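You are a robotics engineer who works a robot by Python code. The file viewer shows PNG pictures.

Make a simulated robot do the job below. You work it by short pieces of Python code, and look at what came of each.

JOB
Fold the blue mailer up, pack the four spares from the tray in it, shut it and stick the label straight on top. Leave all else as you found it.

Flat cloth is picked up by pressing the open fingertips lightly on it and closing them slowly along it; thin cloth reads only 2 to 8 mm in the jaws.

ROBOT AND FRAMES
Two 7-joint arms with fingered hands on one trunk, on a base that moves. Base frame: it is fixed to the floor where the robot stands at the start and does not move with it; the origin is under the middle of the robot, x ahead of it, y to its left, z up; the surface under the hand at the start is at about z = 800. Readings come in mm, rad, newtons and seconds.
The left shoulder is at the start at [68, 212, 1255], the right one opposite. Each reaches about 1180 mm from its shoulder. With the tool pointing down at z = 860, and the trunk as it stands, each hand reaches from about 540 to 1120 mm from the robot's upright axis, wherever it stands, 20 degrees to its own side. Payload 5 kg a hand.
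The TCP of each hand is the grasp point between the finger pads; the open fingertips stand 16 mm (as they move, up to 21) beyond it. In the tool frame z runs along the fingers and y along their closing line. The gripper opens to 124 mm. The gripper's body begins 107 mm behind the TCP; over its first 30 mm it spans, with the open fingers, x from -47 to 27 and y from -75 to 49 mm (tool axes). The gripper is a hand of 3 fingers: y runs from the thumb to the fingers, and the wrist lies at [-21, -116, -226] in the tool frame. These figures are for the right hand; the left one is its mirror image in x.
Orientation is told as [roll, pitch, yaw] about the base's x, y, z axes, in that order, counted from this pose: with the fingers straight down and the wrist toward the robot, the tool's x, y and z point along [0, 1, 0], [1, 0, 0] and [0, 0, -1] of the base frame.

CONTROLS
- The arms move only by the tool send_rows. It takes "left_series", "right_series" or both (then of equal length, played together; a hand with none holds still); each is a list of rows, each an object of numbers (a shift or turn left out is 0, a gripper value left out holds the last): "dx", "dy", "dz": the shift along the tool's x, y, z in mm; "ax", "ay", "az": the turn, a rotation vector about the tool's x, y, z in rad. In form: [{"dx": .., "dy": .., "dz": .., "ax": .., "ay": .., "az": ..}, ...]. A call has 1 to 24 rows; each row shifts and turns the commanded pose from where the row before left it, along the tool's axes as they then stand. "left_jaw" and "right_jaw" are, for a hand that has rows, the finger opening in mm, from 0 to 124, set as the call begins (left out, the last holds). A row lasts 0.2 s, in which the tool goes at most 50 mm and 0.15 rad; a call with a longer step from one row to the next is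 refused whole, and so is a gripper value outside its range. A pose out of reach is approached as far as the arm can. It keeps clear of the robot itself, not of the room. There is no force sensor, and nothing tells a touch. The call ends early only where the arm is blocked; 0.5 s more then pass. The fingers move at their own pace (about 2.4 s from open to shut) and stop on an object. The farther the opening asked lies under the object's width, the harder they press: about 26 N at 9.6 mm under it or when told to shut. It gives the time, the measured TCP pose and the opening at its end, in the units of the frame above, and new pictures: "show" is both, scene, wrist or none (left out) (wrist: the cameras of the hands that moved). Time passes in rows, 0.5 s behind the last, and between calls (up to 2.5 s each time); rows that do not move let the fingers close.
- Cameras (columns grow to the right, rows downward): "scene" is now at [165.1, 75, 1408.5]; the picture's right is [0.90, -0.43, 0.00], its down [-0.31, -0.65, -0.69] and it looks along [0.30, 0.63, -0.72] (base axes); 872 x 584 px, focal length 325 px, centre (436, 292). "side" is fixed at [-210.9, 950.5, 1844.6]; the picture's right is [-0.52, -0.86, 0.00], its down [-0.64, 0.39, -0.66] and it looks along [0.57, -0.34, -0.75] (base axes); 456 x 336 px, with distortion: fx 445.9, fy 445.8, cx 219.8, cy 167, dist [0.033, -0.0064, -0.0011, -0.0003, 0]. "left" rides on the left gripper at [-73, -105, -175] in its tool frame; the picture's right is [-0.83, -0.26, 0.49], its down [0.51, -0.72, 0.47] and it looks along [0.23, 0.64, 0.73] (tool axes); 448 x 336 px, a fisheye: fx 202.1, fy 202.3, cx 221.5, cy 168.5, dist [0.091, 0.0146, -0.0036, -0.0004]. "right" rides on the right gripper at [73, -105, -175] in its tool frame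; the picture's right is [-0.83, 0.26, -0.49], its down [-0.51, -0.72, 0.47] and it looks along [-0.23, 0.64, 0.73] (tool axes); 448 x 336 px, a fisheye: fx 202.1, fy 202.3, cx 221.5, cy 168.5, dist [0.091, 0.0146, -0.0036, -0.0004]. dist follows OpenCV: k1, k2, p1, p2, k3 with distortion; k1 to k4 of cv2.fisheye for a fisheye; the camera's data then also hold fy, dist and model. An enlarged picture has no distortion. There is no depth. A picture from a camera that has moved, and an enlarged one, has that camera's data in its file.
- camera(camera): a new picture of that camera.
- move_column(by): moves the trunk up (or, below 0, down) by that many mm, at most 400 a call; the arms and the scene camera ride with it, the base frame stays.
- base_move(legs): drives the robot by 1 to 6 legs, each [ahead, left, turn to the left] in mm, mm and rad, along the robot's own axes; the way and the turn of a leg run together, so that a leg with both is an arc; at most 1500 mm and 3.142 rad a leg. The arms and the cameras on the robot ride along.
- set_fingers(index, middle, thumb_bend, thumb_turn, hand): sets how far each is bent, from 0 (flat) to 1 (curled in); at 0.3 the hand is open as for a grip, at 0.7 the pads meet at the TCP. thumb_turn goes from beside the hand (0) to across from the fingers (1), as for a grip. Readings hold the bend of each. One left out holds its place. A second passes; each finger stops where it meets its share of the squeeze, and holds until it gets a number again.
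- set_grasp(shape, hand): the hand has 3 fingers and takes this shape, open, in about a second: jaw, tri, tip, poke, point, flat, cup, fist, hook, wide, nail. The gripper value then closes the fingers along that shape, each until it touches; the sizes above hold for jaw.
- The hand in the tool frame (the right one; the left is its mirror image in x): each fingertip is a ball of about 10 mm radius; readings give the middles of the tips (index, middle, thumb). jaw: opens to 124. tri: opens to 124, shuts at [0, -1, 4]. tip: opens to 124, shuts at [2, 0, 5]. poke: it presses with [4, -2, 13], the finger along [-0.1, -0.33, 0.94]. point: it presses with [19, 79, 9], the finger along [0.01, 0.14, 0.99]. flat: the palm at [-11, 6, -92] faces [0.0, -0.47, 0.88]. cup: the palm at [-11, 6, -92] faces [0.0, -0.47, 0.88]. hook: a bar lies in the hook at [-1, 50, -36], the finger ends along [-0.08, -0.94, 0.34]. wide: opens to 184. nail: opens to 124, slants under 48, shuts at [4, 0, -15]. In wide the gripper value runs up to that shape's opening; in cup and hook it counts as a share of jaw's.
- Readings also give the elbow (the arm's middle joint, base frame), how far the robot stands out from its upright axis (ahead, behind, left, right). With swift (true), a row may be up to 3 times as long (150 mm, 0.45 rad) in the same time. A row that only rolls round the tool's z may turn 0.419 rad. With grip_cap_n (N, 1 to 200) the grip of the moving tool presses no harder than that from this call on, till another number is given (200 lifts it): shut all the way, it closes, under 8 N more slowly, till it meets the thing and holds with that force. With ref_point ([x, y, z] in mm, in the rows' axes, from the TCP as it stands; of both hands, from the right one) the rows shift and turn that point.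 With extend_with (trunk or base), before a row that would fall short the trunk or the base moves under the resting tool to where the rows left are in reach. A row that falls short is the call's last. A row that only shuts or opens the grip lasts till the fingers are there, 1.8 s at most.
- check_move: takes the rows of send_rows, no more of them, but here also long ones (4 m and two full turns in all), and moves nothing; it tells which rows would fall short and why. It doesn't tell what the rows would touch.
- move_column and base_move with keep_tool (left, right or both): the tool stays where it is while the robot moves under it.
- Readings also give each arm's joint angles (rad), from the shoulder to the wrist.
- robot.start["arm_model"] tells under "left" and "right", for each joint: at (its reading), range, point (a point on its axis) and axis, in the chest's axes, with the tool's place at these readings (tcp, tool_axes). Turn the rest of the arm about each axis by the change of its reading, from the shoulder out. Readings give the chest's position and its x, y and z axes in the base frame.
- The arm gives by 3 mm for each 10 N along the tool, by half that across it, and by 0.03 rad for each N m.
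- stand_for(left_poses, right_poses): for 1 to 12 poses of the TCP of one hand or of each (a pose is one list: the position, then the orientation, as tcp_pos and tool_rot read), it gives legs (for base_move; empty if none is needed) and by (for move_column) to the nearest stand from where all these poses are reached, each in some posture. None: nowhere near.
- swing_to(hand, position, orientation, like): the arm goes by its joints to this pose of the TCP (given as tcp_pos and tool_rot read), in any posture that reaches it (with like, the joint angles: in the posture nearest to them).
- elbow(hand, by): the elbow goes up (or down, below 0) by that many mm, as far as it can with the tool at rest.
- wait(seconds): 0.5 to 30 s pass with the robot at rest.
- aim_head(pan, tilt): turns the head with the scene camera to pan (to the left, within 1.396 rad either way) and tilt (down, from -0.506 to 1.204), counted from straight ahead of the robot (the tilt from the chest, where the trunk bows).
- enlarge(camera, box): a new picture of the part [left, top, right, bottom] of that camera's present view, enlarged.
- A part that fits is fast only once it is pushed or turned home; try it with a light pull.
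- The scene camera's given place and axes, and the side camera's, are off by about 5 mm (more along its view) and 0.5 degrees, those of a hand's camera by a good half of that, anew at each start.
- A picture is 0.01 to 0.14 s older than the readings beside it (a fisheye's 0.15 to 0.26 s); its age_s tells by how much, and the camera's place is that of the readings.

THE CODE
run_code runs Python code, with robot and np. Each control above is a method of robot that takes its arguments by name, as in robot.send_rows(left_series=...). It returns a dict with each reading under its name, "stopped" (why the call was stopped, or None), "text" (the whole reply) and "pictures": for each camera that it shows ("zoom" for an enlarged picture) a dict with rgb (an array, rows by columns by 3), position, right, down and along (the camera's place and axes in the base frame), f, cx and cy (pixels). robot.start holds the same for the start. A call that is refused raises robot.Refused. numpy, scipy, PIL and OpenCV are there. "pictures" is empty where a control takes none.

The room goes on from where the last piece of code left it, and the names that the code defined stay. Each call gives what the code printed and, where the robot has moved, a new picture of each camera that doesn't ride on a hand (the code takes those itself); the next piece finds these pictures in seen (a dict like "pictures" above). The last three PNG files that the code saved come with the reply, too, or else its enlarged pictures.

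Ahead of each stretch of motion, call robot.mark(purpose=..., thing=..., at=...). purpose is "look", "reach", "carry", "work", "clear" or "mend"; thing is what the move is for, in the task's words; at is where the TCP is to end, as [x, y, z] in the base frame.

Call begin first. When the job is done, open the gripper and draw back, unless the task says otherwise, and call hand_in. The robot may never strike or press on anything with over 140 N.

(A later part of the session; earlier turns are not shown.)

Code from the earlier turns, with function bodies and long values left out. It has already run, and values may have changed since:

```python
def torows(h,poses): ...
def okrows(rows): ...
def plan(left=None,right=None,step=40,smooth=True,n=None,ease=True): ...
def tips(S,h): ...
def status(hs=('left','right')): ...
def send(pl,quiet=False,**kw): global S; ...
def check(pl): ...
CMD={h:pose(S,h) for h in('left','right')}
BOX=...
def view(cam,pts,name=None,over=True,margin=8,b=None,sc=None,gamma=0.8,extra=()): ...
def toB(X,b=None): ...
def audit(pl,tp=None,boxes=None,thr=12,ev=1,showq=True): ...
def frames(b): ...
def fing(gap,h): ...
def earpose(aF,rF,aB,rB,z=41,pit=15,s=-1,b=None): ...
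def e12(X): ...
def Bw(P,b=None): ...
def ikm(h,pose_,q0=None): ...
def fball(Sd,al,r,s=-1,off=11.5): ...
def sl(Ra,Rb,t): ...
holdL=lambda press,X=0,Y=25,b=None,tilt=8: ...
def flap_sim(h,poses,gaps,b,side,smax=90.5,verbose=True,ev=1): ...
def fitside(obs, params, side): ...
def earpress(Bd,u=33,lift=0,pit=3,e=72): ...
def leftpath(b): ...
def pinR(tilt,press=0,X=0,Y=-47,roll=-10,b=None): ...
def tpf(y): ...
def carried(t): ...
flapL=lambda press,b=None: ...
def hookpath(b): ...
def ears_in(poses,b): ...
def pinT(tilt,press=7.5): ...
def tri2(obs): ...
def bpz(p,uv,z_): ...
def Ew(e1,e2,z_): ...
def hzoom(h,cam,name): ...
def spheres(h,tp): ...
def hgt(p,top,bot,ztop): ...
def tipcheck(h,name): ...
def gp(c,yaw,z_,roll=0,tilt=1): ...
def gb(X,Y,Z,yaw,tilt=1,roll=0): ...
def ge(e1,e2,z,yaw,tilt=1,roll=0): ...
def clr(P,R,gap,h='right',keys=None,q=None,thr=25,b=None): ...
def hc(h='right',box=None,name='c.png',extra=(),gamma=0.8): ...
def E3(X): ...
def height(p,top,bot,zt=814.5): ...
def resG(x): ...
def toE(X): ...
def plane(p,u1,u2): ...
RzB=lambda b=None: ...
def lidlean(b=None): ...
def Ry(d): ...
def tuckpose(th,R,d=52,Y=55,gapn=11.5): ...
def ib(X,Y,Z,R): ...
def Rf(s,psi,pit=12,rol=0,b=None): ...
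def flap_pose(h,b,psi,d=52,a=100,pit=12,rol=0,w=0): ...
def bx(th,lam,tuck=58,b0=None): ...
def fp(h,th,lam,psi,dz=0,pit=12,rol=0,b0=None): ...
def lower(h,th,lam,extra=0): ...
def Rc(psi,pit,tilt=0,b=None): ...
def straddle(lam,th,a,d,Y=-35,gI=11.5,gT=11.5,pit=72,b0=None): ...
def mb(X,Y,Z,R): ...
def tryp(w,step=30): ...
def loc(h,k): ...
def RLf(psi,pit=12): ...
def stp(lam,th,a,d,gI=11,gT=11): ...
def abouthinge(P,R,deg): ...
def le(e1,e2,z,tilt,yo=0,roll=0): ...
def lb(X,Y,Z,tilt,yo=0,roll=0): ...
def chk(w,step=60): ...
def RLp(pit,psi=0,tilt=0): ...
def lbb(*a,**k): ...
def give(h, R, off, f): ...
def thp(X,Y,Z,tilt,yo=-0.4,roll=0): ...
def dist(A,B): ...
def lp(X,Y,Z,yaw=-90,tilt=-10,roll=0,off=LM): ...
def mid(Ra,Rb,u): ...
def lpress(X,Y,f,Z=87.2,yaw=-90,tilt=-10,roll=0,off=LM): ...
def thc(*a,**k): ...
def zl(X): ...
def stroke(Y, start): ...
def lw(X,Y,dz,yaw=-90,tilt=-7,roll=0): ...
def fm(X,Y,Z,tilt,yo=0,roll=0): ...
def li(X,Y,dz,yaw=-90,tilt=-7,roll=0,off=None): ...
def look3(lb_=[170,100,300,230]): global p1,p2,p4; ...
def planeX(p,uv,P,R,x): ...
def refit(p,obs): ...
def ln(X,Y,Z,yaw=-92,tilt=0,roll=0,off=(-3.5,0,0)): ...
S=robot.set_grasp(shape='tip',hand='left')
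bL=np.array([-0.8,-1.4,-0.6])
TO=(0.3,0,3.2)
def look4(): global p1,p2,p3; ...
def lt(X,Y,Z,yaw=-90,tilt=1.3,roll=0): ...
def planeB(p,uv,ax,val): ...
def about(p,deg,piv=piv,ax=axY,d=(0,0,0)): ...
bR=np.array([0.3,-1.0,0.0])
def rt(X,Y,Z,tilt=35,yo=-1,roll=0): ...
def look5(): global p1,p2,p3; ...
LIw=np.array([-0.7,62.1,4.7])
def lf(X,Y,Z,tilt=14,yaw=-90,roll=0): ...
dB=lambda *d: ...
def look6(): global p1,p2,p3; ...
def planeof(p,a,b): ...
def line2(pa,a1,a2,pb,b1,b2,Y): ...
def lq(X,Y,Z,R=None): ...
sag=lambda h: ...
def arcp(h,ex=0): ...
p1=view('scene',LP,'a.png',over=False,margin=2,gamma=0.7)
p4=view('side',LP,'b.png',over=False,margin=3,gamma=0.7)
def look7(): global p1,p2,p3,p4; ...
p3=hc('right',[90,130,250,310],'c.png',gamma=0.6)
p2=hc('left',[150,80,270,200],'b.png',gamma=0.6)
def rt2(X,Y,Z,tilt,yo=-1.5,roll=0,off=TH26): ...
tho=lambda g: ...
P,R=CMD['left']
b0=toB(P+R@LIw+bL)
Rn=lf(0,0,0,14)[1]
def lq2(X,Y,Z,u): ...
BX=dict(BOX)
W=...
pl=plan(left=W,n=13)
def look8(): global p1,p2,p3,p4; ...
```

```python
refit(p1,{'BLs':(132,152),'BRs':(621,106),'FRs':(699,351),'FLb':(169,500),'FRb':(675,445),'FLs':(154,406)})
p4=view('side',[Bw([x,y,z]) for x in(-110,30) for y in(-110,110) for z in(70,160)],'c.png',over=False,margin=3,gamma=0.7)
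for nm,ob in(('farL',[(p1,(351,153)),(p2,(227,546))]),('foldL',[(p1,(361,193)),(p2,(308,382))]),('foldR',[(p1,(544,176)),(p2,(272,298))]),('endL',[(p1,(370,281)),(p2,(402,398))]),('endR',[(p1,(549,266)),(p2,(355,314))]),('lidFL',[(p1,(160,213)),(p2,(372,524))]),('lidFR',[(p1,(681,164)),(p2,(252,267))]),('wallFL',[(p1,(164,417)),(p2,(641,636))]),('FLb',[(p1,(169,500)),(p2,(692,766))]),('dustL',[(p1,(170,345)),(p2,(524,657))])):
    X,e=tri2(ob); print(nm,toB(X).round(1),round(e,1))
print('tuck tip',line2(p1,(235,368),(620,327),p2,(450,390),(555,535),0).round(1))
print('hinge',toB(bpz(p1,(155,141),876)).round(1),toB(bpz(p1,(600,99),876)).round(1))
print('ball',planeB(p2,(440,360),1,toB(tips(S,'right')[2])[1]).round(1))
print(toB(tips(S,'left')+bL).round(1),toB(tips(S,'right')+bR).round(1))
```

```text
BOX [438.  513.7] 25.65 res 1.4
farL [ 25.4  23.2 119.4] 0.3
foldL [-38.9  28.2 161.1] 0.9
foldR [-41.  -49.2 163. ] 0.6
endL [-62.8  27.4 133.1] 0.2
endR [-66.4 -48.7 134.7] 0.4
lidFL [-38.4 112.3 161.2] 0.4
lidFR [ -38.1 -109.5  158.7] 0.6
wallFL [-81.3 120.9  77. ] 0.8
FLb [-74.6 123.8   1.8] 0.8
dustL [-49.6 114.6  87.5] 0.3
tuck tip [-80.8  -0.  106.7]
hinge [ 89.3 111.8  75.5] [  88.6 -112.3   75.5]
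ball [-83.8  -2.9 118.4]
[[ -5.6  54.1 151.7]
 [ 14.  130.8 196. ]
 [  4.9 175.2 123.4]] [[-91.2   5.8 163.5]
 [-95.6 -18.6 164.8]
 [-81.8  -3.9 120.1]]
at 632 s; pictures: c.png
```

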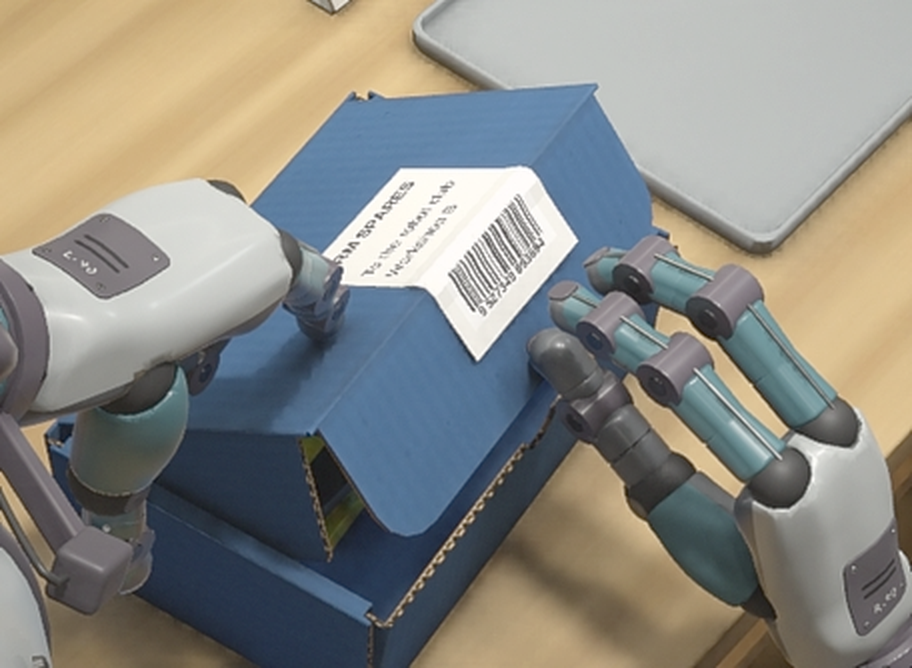

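```python
HG=np.array([88.,75.5])
def larc(al,r=120,Y=54.5,n=10.3):
    a=np.radians(al); c=HG+r*np.array([-np.cos(a),np.sin(a)])+n*np.array([np.sin(a),np.cos(a)]); return lf(c[0],Y,c[1],14,-92)
print(toB(larc(34)[0]+larc(34)[1]@LIw+bL).round(1),toB(CMD['left'][0]+CMD['left'][1]@LIw+bL).round(1))
RW=[(-79,-4,117,104.5,-5.5),(-74,-5,114.5,104,-4.5),(-68,-6,114,104,-3.5),(-63,-6.5,115,104,-2.5),(-59.5,-7,116.5,104,-2),(-58.5,-7,117.5,104,-2),(-58.5,-7,118,104,-2),(-59,-7,118,104,-2),(-60,-7,118,104,-2)]
LA=[33.8,33.4,33,32.6,32.2,31.5,30.5,29.5,28.5]
pl={'right':[rt2(x,y,z,t,yo) for x,y,z,t,yo in RW],'left':[larc(a) for a in LA]}
print([okrows(torows(h,p)) for h,p in pl.items()]); check(pl)
robot.mark(purpose='mend',thing='label',at=pl['right'][-1][0].round().tolist())
send(pl)
print(toB(tips(S,'left')+bL).round(1),toB(tips(S,'right')+bR).round(1))
look8(); p2=hc('left',[230,90,340,200],'b.png',gamma=0.6)
```

```text
[ -5.7  54.5 151.1] [ -6.   53.3 151. ]
[True, True]
9 rows: every row is in reach
left fingertips at the last pose, as now bent (base frame): [[405.0, 559.0, 942.0], [385.0, 637.0, 986.0], [356.0, 671.0, 914.0]]
right fingertips at the last pose, as now bent (base frame): [[375.0, 486.0, 963.0], [383.0, 462.0, 964.0], [387.0, 481.0, 919.0]]
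right P [378.4 476.9 940.6] err [ 0.6 -1.3 -0.2] [-0.3  0.3 -0.1] gap 25.2 bend [0.62, 0.62, 0.62, 1.0] elb [-23.1, 33.2, 916.4] 
   tips [[374.3, 485.0, 963.0], [382.9, 461.7, 964.2], [387.4, 479.4, 916.7]] tool [[9.0, 21.9, 4.7], [-15.8, 23.4, 3.6], [-1.3, -25.4, 3.4]] 
   q [0.314, 0.351, -0.782, 1.47, 0.737, 1.241, -0.616]
left P [380.  615.4 932.7] err [0.  0.1 0.3] [-0.3 -0.1  0.4] gap 103.9 bend [0.35, 0.93, 0.37, 0.98] elb [-60.7, 948.7, 1236.7] 
   tips [[405.5, 557.8, 944.0], [385.0, 636.5, 987.1], [355.6, 670.5, 914.3]] tool [[-0.2, 63.8, 4.6], [13.2, -3.2, -57.0], [0.2, -62.9, 2.9]] 
   q [1.381, 0.812, -1.545, 1.59, 2.103, -0.724, -1.107]
[[-11.6  53.  142.9]
 [  4.1 132.7 186. ]
 [ -7.7 176.1 113.2]] [[-70.1   0.7 162.5]
 [-72.4 -24.  163.7]
 [-60.6 -10.1 116.2]]
at 634 s; pictures: scene, side, a.png, c.png, b.png
```

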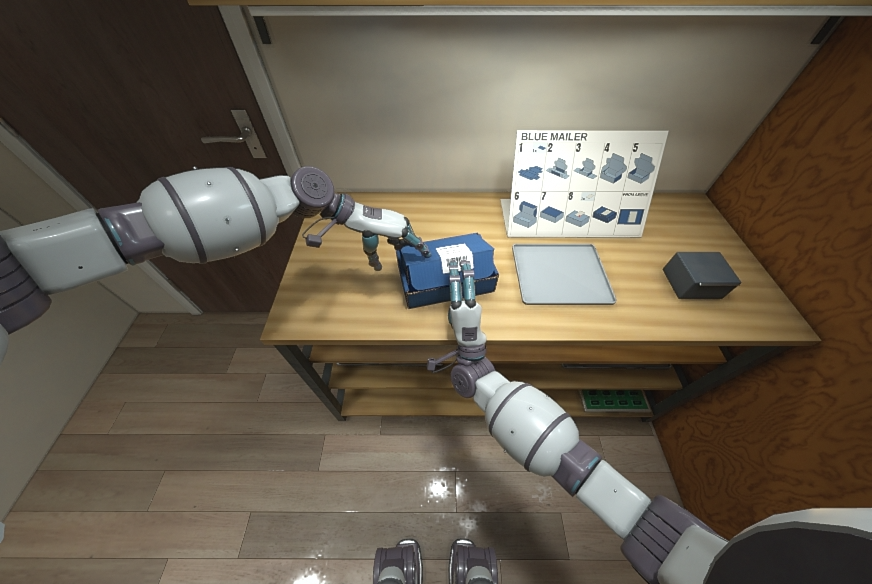

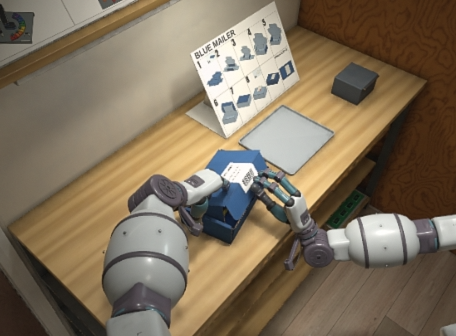

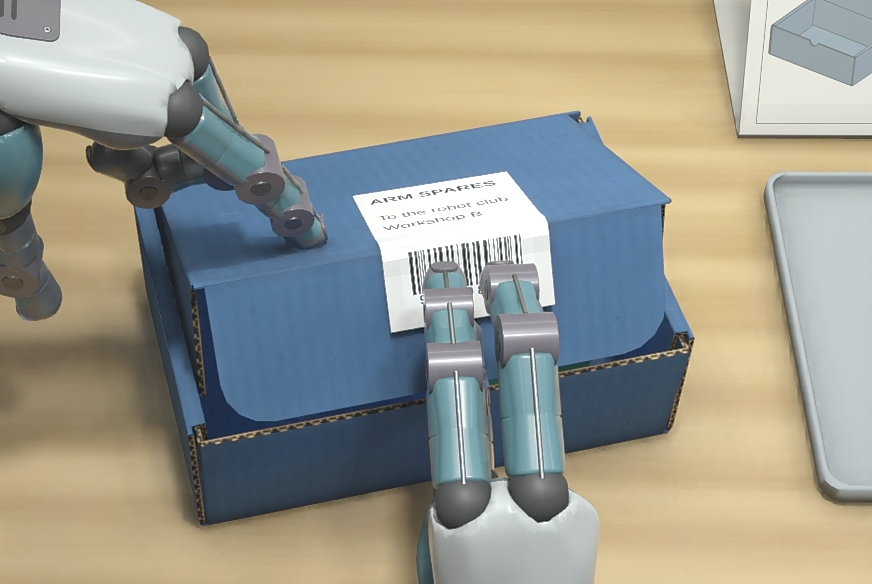

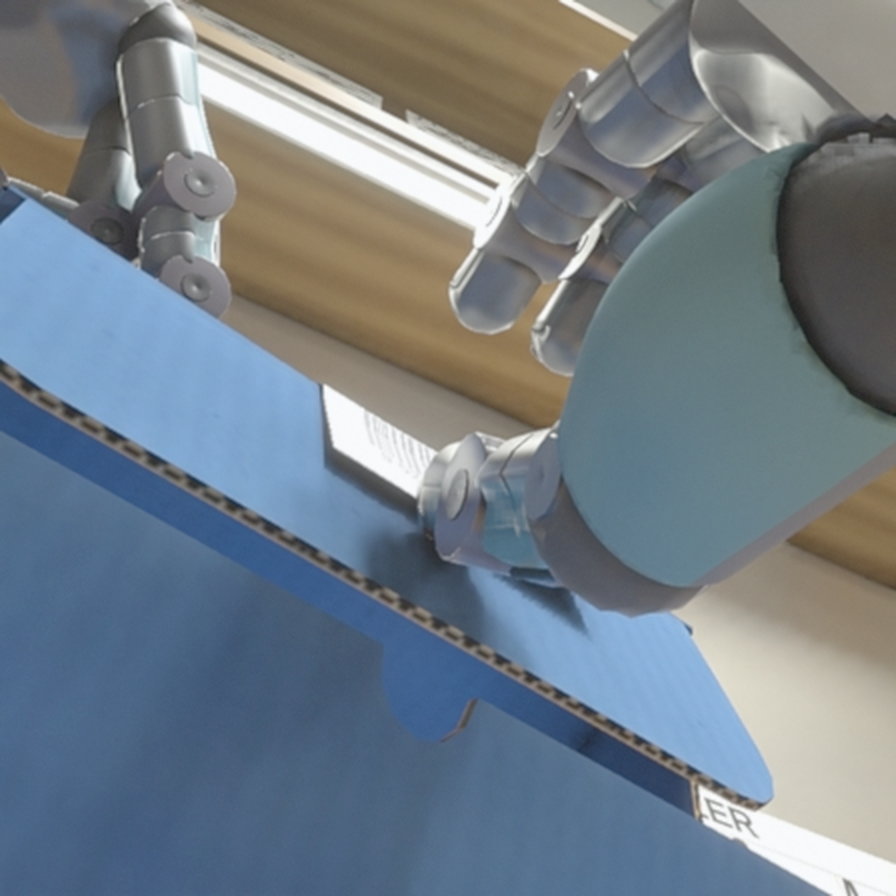

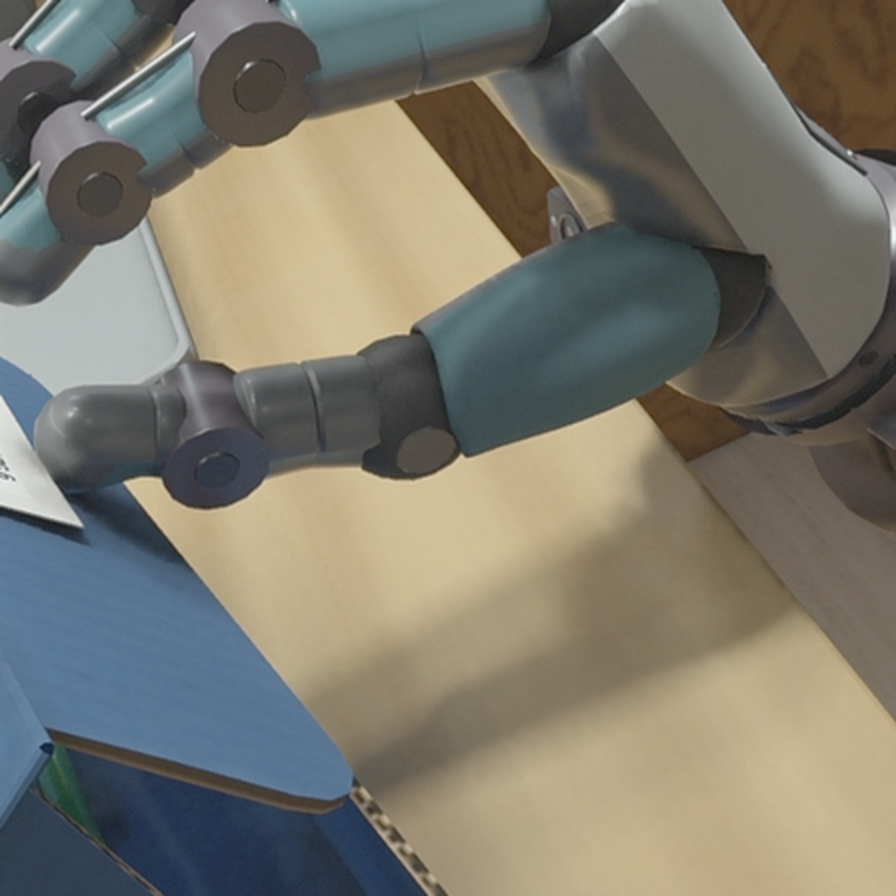

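```python
p2=hc('left',[130,60,350,280],'b.png',gamma=0.6)
refit(p1,{'BRs':(592,117),'FRs':(694,337),'FLb':(202,526),'FRb':(669,431),'FLs':(190,435)})
print('hinge',toB(bpz(p1,(290,162),876)).round(1),toB(bpz(p1,(570,113),876)).round(1))
print(toB(tips(S,'left')+bL).round(1),toB(tips(S,'right')+bR).round(1))
```

```text
BOX [454.3 522.5] 31.93 res 0.8
hinge [87.9 40.1 75.5] [  87.8 -112.4   75.5]
[[-24.2  55.  142.9]
 [  0.1 132.6 186. ]
 [ -6.9 177.  113.2]] [[-88.    9.5 162.5]
 [-93.1 -14.9 163.7]
 [-79.8  -2.3 116.2]]
at 634 s; pictures: b.png
```

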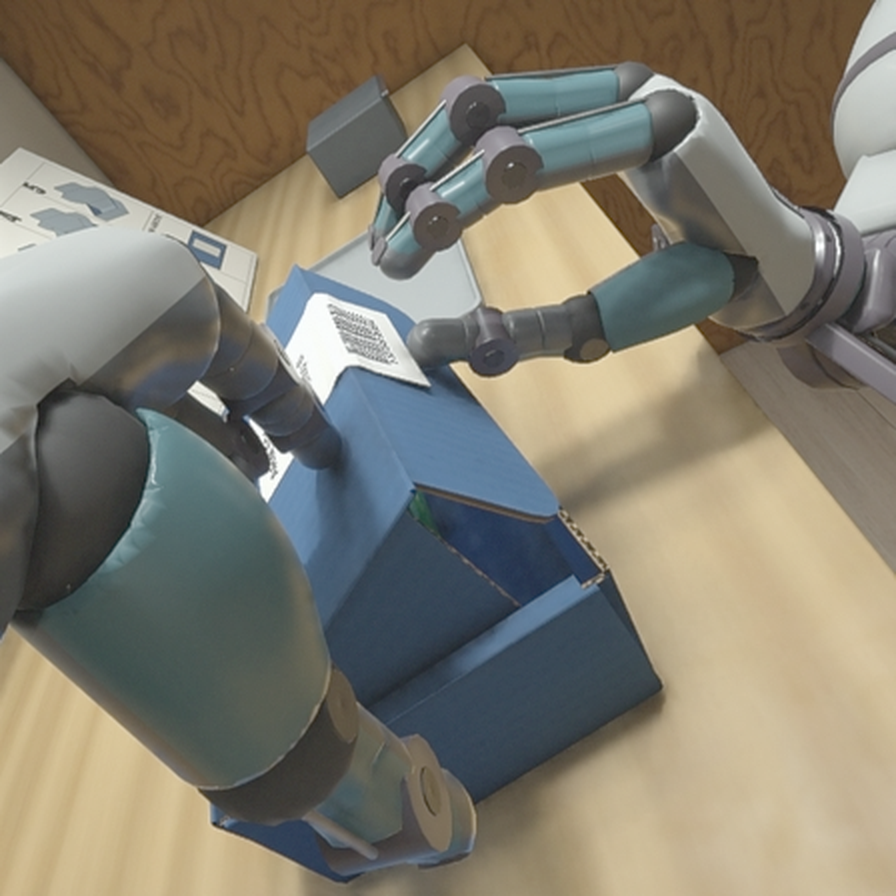

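```python
def l2(al,r=45,n=10.3,Y=-3,dX=0,dZ=0):
    a=np.radians(al); c=HG+r*np.array([-np.cos(a),np.sin(a)])+n*np.array([np.sin(a),np.cos(a)]); return lt(c[0]+dX,Y,c[1]+dZ,-90,0.6)
P,R=CMD['left']
WL=[(P+dB(5,0,12),R),lt(5,85,150,-95,9),lt(40,35,131,-92,4),l2(27,45,20),l2(27,45,15)]
WR=[rt2(-87,-3,114,103,-7),rt2(-95,-4,104,97,-5),rt2(-92,-4,97,90,-3),rt2(-87,-4,97,88,-2)]
pl=plan(left=WL,right=WR,n=11); check(pl)
BX=dict(BOX); BX.update(lid=68,z=801,B=83,tuck=87)
audit(pl,boxes=[BX]*11,thr=8)
```

```text
11 rows: every row is in reach
left fingertips at the last pose, as now bent (base frame): [[536.0, 497.0, 909.0], [512.0, 561.0, 970.0], [470.0, 604.0, 909.0]]
right fingertips at the last pose, as now bent (base frame): [[381.0, 482.0, 943.0], [392.0, 460.0, 944.0], [383.0, 472.0, 895.0]]
0 l lid 4 index; r tuck 3 thumb
1 r tuck 6 thumb
2 r tuck 7 thumb
3 r tuck 7 thumb
4 r tuck 7 thumb
5 r tuck 6 thumb
6 r tuck 4 thumb
7 r tuck 2 thumb
8 r tuck 0 thumb
9 r tuck -2 thumb
10 l lid 4 thumb; r tuck -4 thumb
left q end [ 1.55  0.47 -1.73  1.29  1.88 -0.73 -0.71] min margin 0.76 j 5 elb [  79.  850. 1268.]
right q end [ 0.25  0.45 -0.76  1.65  0.9   0.93 -0.65] min margin 0.76 j 2 elb [-37. -23. 926.]
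at 634 s; pictures: scene, side
```

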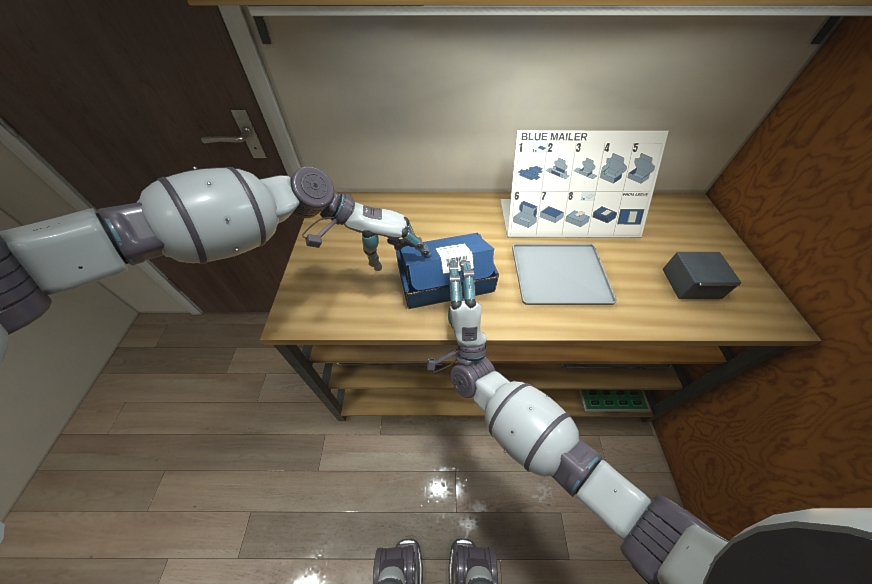

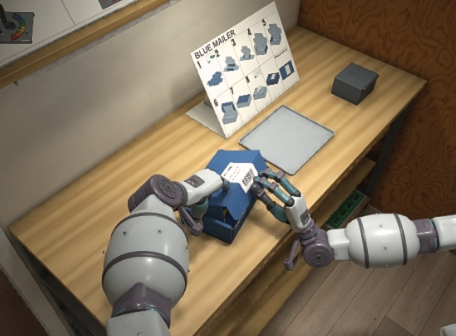

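```python
WR=[rt2(-88,-3,114,103,-7),rt2(-97,-4,106,97,-5),rt2(-99,-4,99,90,-3),rt2(-98,-4,97,88,-2)]
pl=plan(left=WL,right=WR,n=11)
robot.mark(purpose='mend',thing='lid',at=WL[-1][0].round().tolist())
send(pl)
print(toB(tips(S,'left')+bL).round(1),toB(tips(S,'right')+bR).round(1))
look8(); p4=view('side',[Bw([x,y,z]) for x in(-110,90) for y in(-120,120) for z in(60,150)],'b.png',over=False,margin=3,gamma=0.7)
```

```text
left P [502.1 550.1 913.6] err [-0.7 -0.1  0. ] [-0.1  0.2  0.1] gap 105.3 bend [0.35, 0.93, 0.37, 0.98] elb [78.9, 851.8, 1265.6] 
   tips [[534.8, 497.6, 909.4], [511.4, 560.4, 970.5], [468.9, 603.5, 910.1]] tool [[-0.2, 61.8, 4.8], [13.2, -3.2, -57.0], [0.2, -62.9, 2.9]] 
   q [1.541, 0.466, -1.721, 1.288, 1.878, -0.73, -0.709]
right P [371.9 465.1 922. ] err [ 1.6 -1.3  0.4] [-0.   0.1 -0.3] gap 24.6 bend [0.62, 0.62, 0.62, 1.0] elb [-44.3, -29.7, 926.1] 
   tips [[372.2, 475.6, 943.7], [383.6, 453.5, 945.2], [375.0, 466.9, 898.2]] tool [[9.0, 21.9, 4.7], [-15.8, 23.4, 3.6], [0.0, -23.7, 4.4]] 
   q [0.229, 0.466, -0.761, 1.672, 0.911, 0.939, -0.661]
[[ 53.7 -64.5 108.3]
 [ 67.1   1.2 169.4]
 [ 53.8  60.2 109. ]] [[-94.7   2.6 143.2]
 [-96.8 -22.1 144.7]
 [-97.   -6.3  97.7]]
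at 637 s; pictures: scene, side, a.png, c.png, b.png
```

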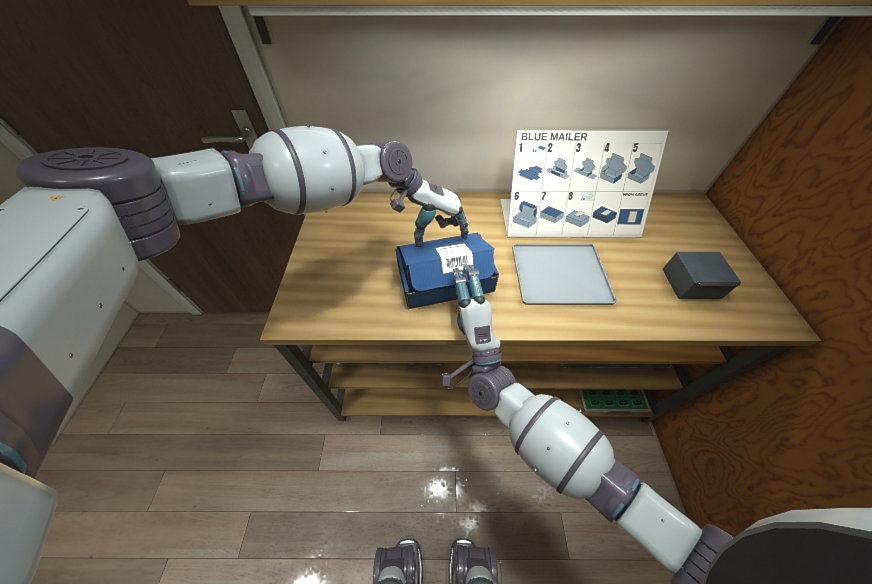

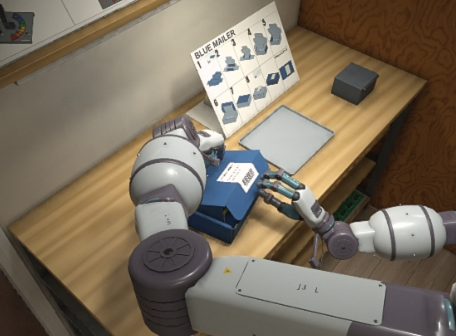

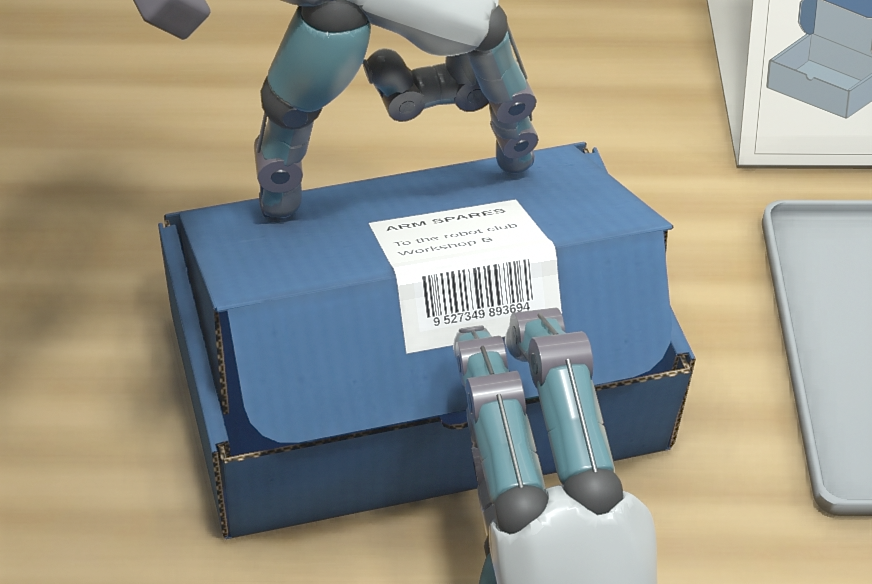

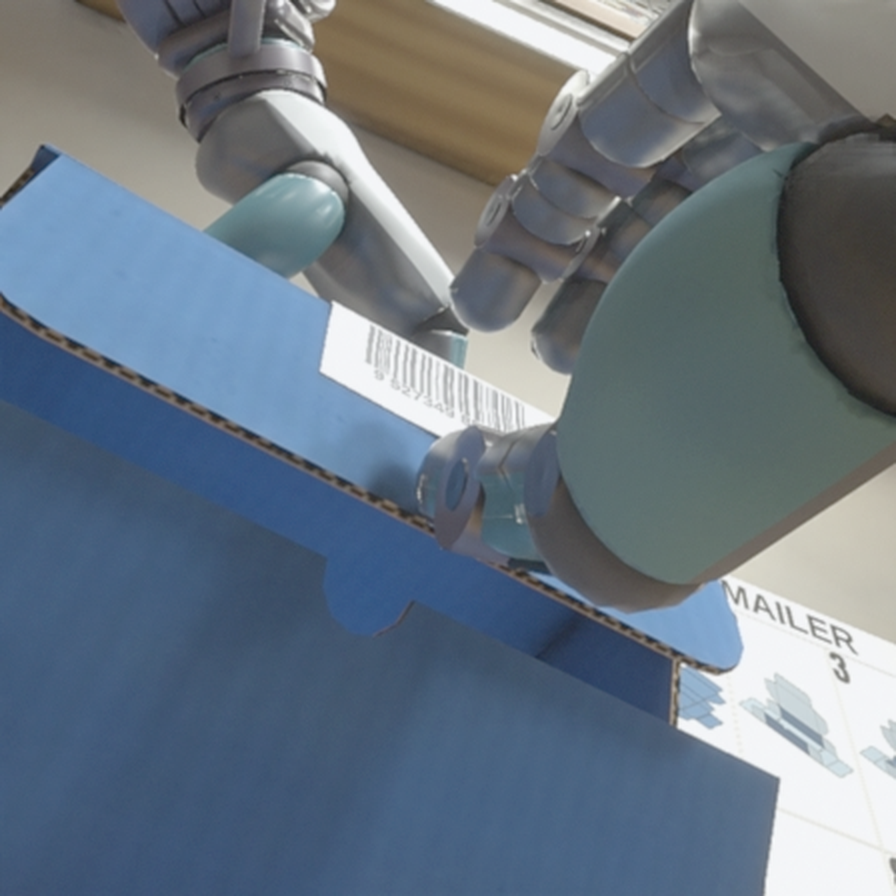

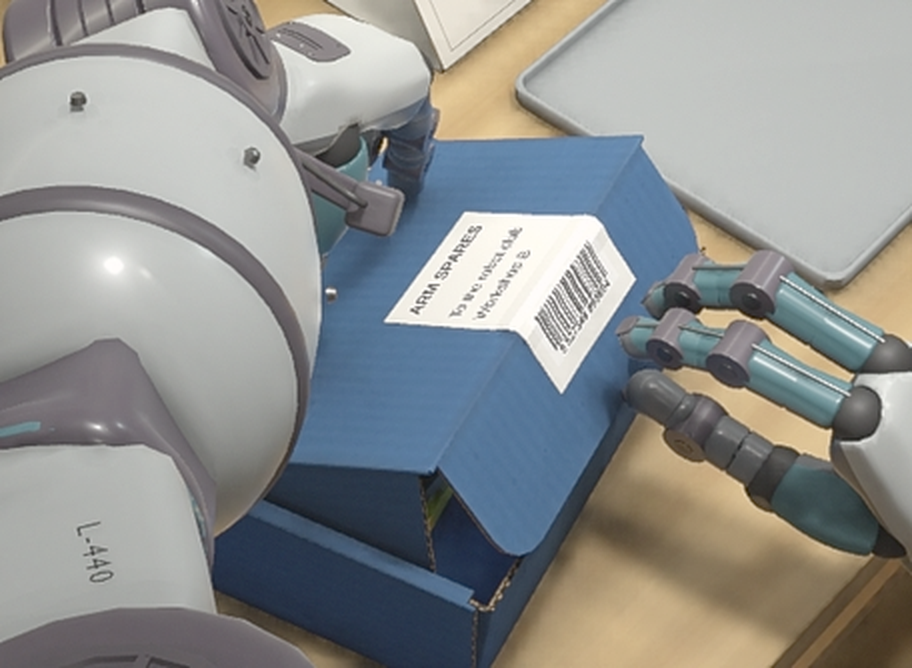

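```python
refit(p1,{'BLs':(159,223),'BRs':(598,148),'FRs':(695,360),'FLb':(223,538),'FRb':(671,449),'FLs':(211,453)})
out={}
for nm,ob in(('farL',[(p1,(369,223)),(p4,(385,321))]),('foldL',[(p1,(394,267)),(p4,(518,332)),(p3,(332,301))]),('endL',[(p1,(407,353)),(p4,(562,394)),(p3,(320,372))]),('endL sr',[(p1,(407,353)),(p3,(320,372))]),('foldR',[(p1,(556,246)),(p4,(596,216))]),('lidFL',[(p1,(215,311)),(p4,(432,474))]),('lidFR',[(p1,(673,228)),(p4,(641,137))]),('wallFR',[(p1,(692,364)),(p3,(778,778))])):
    X,e=tri2(ob); out[nm]=toB(X); print(nm,toB(X).round(1),round(e,1))
print('tuck tip',line2(p1,(295,443),(630,378),p3,(60,340),(700,668),0).round(1))
print('hinge',toB(bpz(p1,(182,211),876)).round(1),toB(bpz(p1,(577,143),876)).round(1))
print(toB(tips(S,'left')+bL).round(1),toB(tips(S,'right')+bR).round(1))
p2=hc('left',[260,130,400,300],'b.png',gamma=0.6)
```

```text
BOX [453.8 523. ] 31.72 res 1.3
farL [ 21.7  22.6 112.5] 0.1
foldL [-43.8  26.7 146.3] 2.5
endL [-67.9  26.7 114.6] 2.1
endL sr [-66.8  27.1 114.1] 1.2
foldR [-48.8 -50.3 149. ] 0.1
lidFL [-47.5 112.1 145.7] 0.1
lidFR [ -44.8 -110.8  142.6] 0.2
wallFR [ -75.  -119.9   73.8] 0.5
tuck tip [-85.4  -0.   85.7]
hinge [ 89.4 109.6  75.5] [  89.1 -113.1   75.5]
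[[ 54.1 -64.9 108.3]
 [ 67.3   0.8 169.4]
 [ 53.7  59.8 109. ]] [[-94.6   1.6 143.2]
 [-96.5 -23.1 144.7]
 [-96.8  -7.3  97.7]]
at 637 s; pictures: b.png
```

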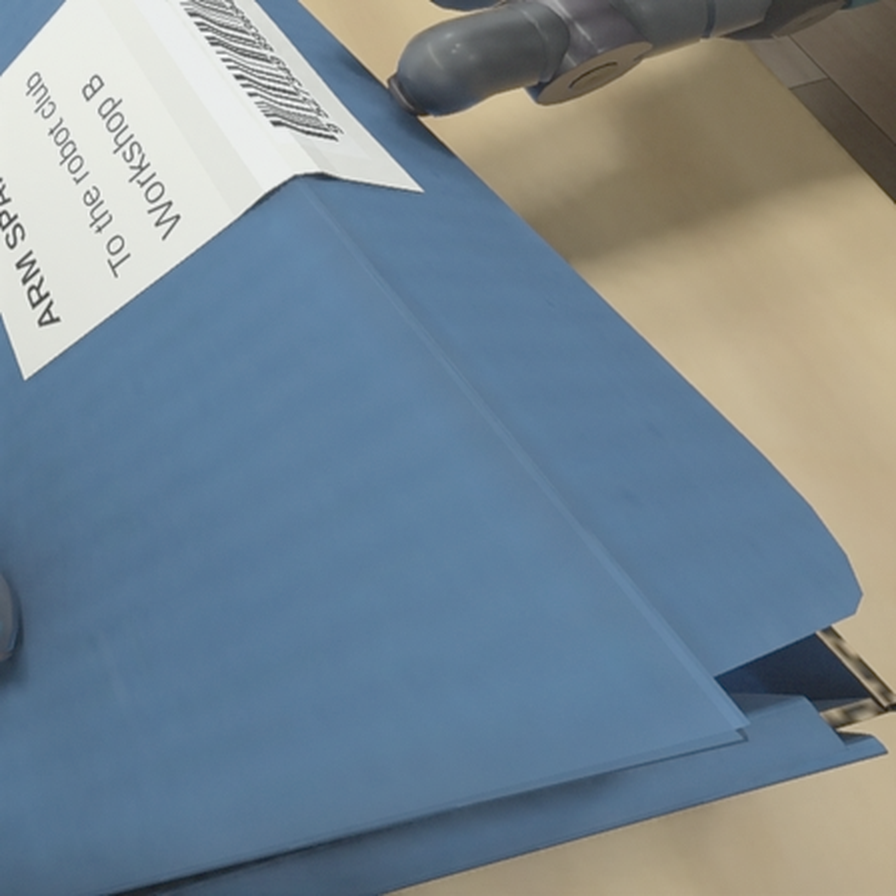

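```python
HG=np.array([89.,75.5])
pll=[l2(27,45,n) for n in(12.5,10.8,10,9.7,9.5,9.3)]
plr=[rt2(x,y,z,88,-2) for x,y,z in((-97,-2,96.5),(-94,0.5,95.5),(-90,2.5,95),(-85,3,94.5),(-80.5,3,94),(-78,3,93.5))]
robot.mark(purpose='mend',thing='lid',at=plr[-1][0].round().tolist())
send({'left':pll,'right':plr})
print(toB(tips(S,'left')+bL).round(1),toB(tips(S,'right')+bR).round(1))
def look9():
    global p1,p3,p4
    p1=view('scene',[Bw([x,y,z]) for x in(-90,100) for y in(-135,135) for z in(0,150)],'a.png',over=False,margin=3,gamma=0.7)
    p3=hc('right',[140,130,290,300],'c.png',gamma=0.6); p4=view('side',[Bw([x,y,z]) for x in(-110,20) for y in(-70,125) for z in(60,140)],'b.png',over=False,margin=2,gamma=0.7)
look9()
```

```text
left P [500.7 550.  908.2] err [-0.4  0.4 -0.3] [0.2 0.3 0.3] gap 105.2 bend [0.36, 0.93, 0.35, 0.98] elb [81.0, 846.5, 1263.5] 
   tips [[534.1, 497.7, 904.4], [510.1, 560.0, 965.2], [467.9, 604.6, 903.6]] tool [[0.6, 62.0, 4.1], [13.2, -3.2, -57.0], [1.1, -63.7, 4.3]] 
   q [1.538, 0.464, -1.724, 1.288, 1.871, -0.728, -0.705]
right P [383.5 481.6 917.9] err [ 0.6 -2.  -0.2] [-0.1  0.2 -0.1] gap 25.4 bend [0.62, 0.62, 0.62, 1.0] elb [-35.6, -10.3, 924.1] 
   tips [[383.9, 492.2, 939.6], [395.2, 470.1, 941.1], [386.2, 482.5, 892.7]] tool [[9.0, 21.9, 4.7], [-15.8, 23.4, 3.6], [-0.6, -25.1, 3.8]] 
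   q [0.26, 0.433, -0.766, 1.63, 0.904, 0.93, -0.656]
[[ 53.6 -64.4 103.3]
 [ 66.    1.1 164.1]
 [ 53.4  61.3 102.5]] [[-76.    9.6 139.1]
 [-77.9 -15.2 140.6]
 [-79.    0.1  92.2]]
at 639 s; pictures: scene, side, a.png, c.png, b.png
```

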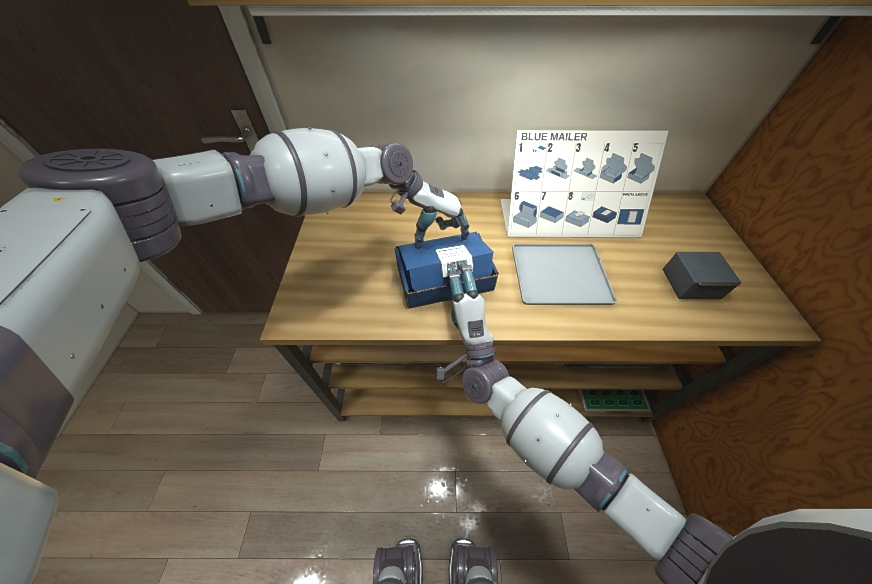

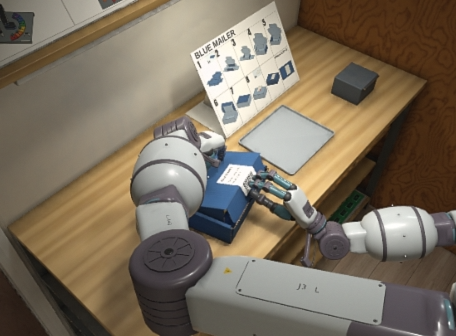

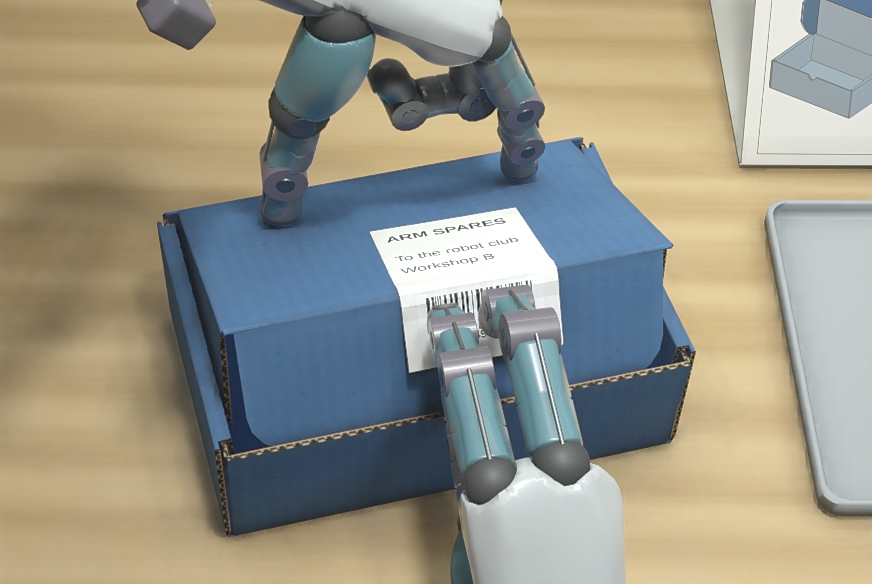

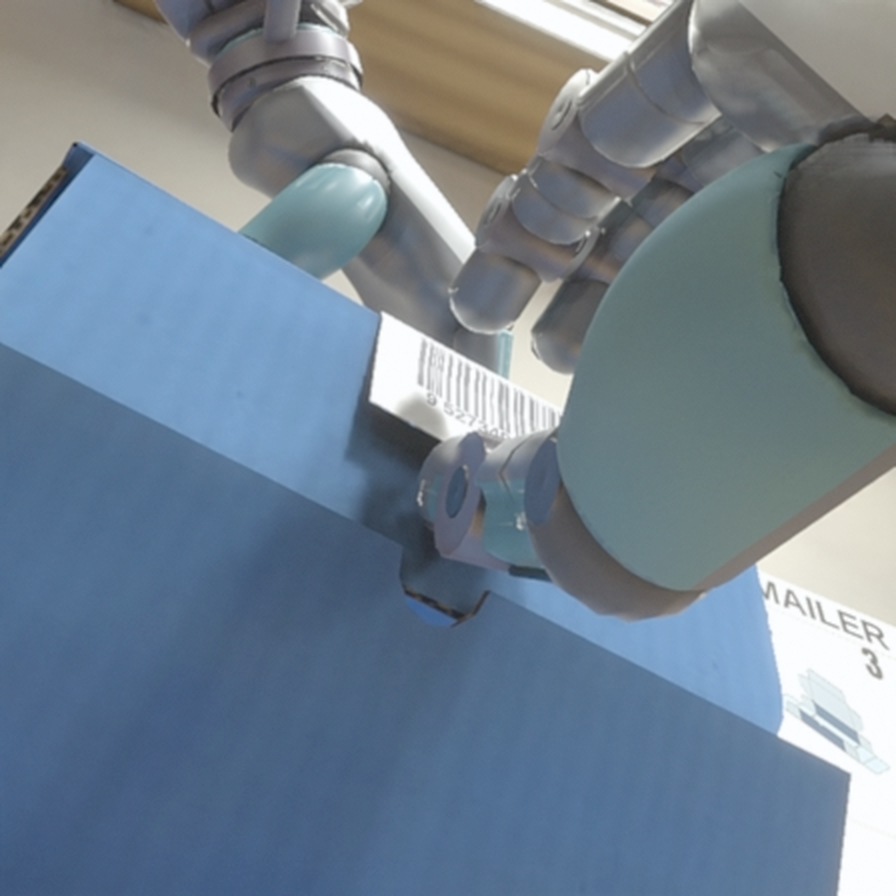

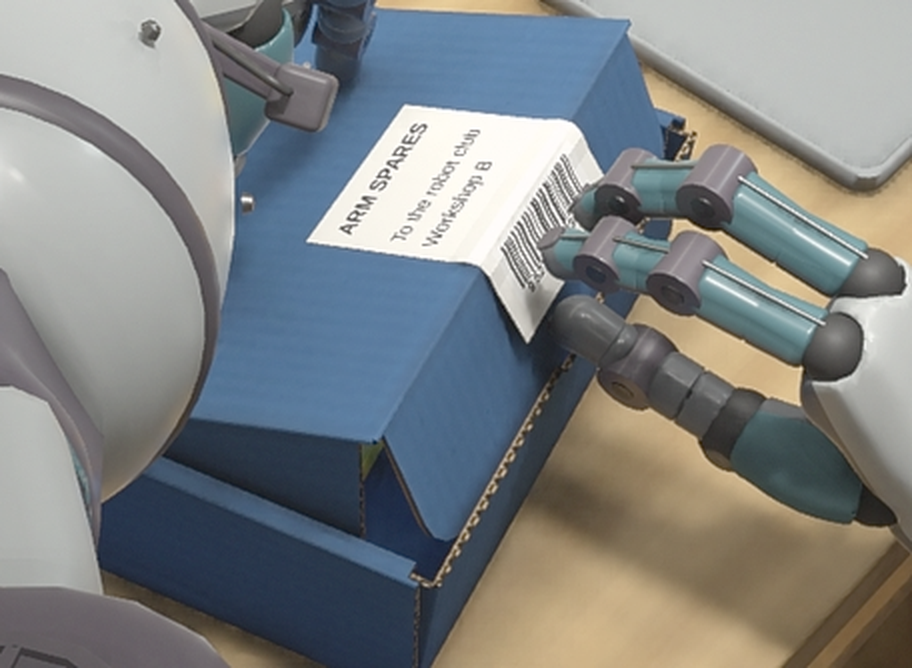

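```python
refit(p1,{'BLs':(158,222),'BRs':(594,143),'FRs':(695,352),'FLb':(227,535),'FRb':(672,441),'FLs':(214,450)})
for nm,ob in(('farL',[(p1,(370,231)),(p4,(306,241))]),('foldL',[(p1,(398,289)),(p4,(482,267)),(p3,(381,313))]),('endL',[(p1,(409,373)),(p4,(526,342)),(p3,(370,400))]),('endL sr',[(p1,(409,373)),(p3,(370,400))]),('lidFL',[(p1,(220,334)),(p4,(376,442))]),('lidFR',[(p1,(673,246)),(p4,(630,21))]),('wallFR',[(p1,(692,358)),(p3,(850,776))]),('wallFL',[(p1,(228,458)),(p4,(434,583))])):
    X,e=tri2(ob); print(nm,toB(X).round(1),round(e,1))
print('wall top',line2(p1,(228,458),(692,358),p3,(0,343),(850,776),0).round(1))
print('hinge',toB(bpz(p1,(181,210),876)).round(1),toB(bpz(p1,(575,139),876)).round(1))
print(toB(tips(S,'left')+bL).round(1),toB(tips(S,'right')+bR).round(1))
```

```text
BOX [456.4 525.2] 32.6 res 1.1
farL [ 19.1  22.6 106.3] 0.1
foldL [-50.5  27.2 135.2] 2.6
endL [-71.7  27.6 102.1] 1.6
endL sr [-71.5  28.  101.6] 1.1
lidFL [-53.2 112.7 134.9] 0.3
lidFR [ -52.3 -109.8  132.9] 0.1
wallFR [ -76.8 -119.4   74.3] 0.1
wallFL [-79.5 118.6  75.1] 0.3
wall top [-77.8  -0.   73.9]
hinge [ 89.  109.5  75.5] [  87.8 -113.5   75.5]
[[ 49.2 -65.8 103.3]
 [ 62.6  -0.4 164.1]
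 [ 51.   59.9 102.5]] [[-79.2  10.2 139.1]
 [-81.5 -14.5 140.6]
 [-82.4   0.8  92.2]]
at 639 s; pictures: none, as the robot has not moved
```

```python
HG=np.array([88.5,75.5])
plr=[rt2(x,1.5,z,t,-1.5,off=tho(g)) for x,z,t,g in((-93,93,88,32),(-100,87,86,46),(-102,76,84,60),(-100,63,82,70),(-96,54,80,70),(-92,51,80,70),(-89,51,80,70))]
print(okrows(torows('right',plr)))
P,R=CMD['left']; c0=toB(P+R@np.array(TO)+bL); print(c0.round(1))
robot.mark(purpose='mend',thing='label',at=plr[-1][0].round().tolist())
send({'right':plr},right_jaw=70,grip_cap_n=200)
pll=[(P+dB(*d),R) for d in((-2,0,-0.3),(-5,0,-0.9),(-8,0,-1.7),(-11,0,-2.7),(-13,0,-3.6),(-14,0,-4.2))]
send({'left':pll}); status(('right',))
print(toB(tips(S,'left')+bL).round(1),toB(tips(S,'right')+bR).round(1))
look9()
```

```text
True
[ 49.7  -4.3 104.2]
right P [384.9 479.8 896.5] err [ 1.1 -1.5 -1. ] [ 0.1 -0.  -0.2] gap 68.3 bend [0.47, 0.47, 0.48, 1.0] elb [-47.9, -23.8, 926.2] 
   tips [[390.8, 493.9, 938.5], [403.5, 472.1, 940.2], [382.4, 476.9, 849.8]] tool [[9.1, 43.5, 4.8], [-16.1, 45.1, 4.3], [-1.3, -46.6, 4.5]] 
   q [0.23, 0.452, -0.742, 1.679, 1.002, 0.792, -0.714]
left P [491.3 544.7 905.2] err [2.  2.6 0.9] [ 0.3  0.1 -0.3] gap 101.4 bend [0.36, 0.93, 0.38, 0.98] elb [77.2, 848.6, 1266.9] 
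   tips [[524.5, 491.5, 900.7], [500.7, 554.5, 962.2], [457.7, 598.1, 902.1]] tool [[0.6, 62.7, 4.8], [13.2, -3.2, -57.0], [-0.8, -63.1, 2.8]] 
   q [1.546, 0.473, -1.751, 1.323, 1.871, -0.705, -0.693]
right P [384.9 479.7 896.5] err [ 1.1 -1.6 -1. ] [ 0.  0. -0.] gap 70.1 bend [0.47, 0.47, 0.48, 0.99] elb [-42.8, -23.8, 925.8] 
   tips [[390.7, 493.8, 938.5], [403.6, 472.1, 940.2], [379.3, 477.8, 849.9]] tool [[9.1, 43.5, 4.8], [-16.1, 45.1, 4.3], [1.3, -46.9, 2.4]] 
   q [0.229, 0.454, -0.74, 1.681, 1.004, 0.791, -0.716]
[[ 37.8 -65.9  99.6]
 [ 51.7   0.1 161.1]
 [ 38.9  59.9 101. ]] [[-72.5   7.9 138. ]
 [-73.4 -17.3 139.7]
 [-90.8   0.7  49.4]]
at 642 s; pictures: scene, side, a.png, c.png, b.png
```

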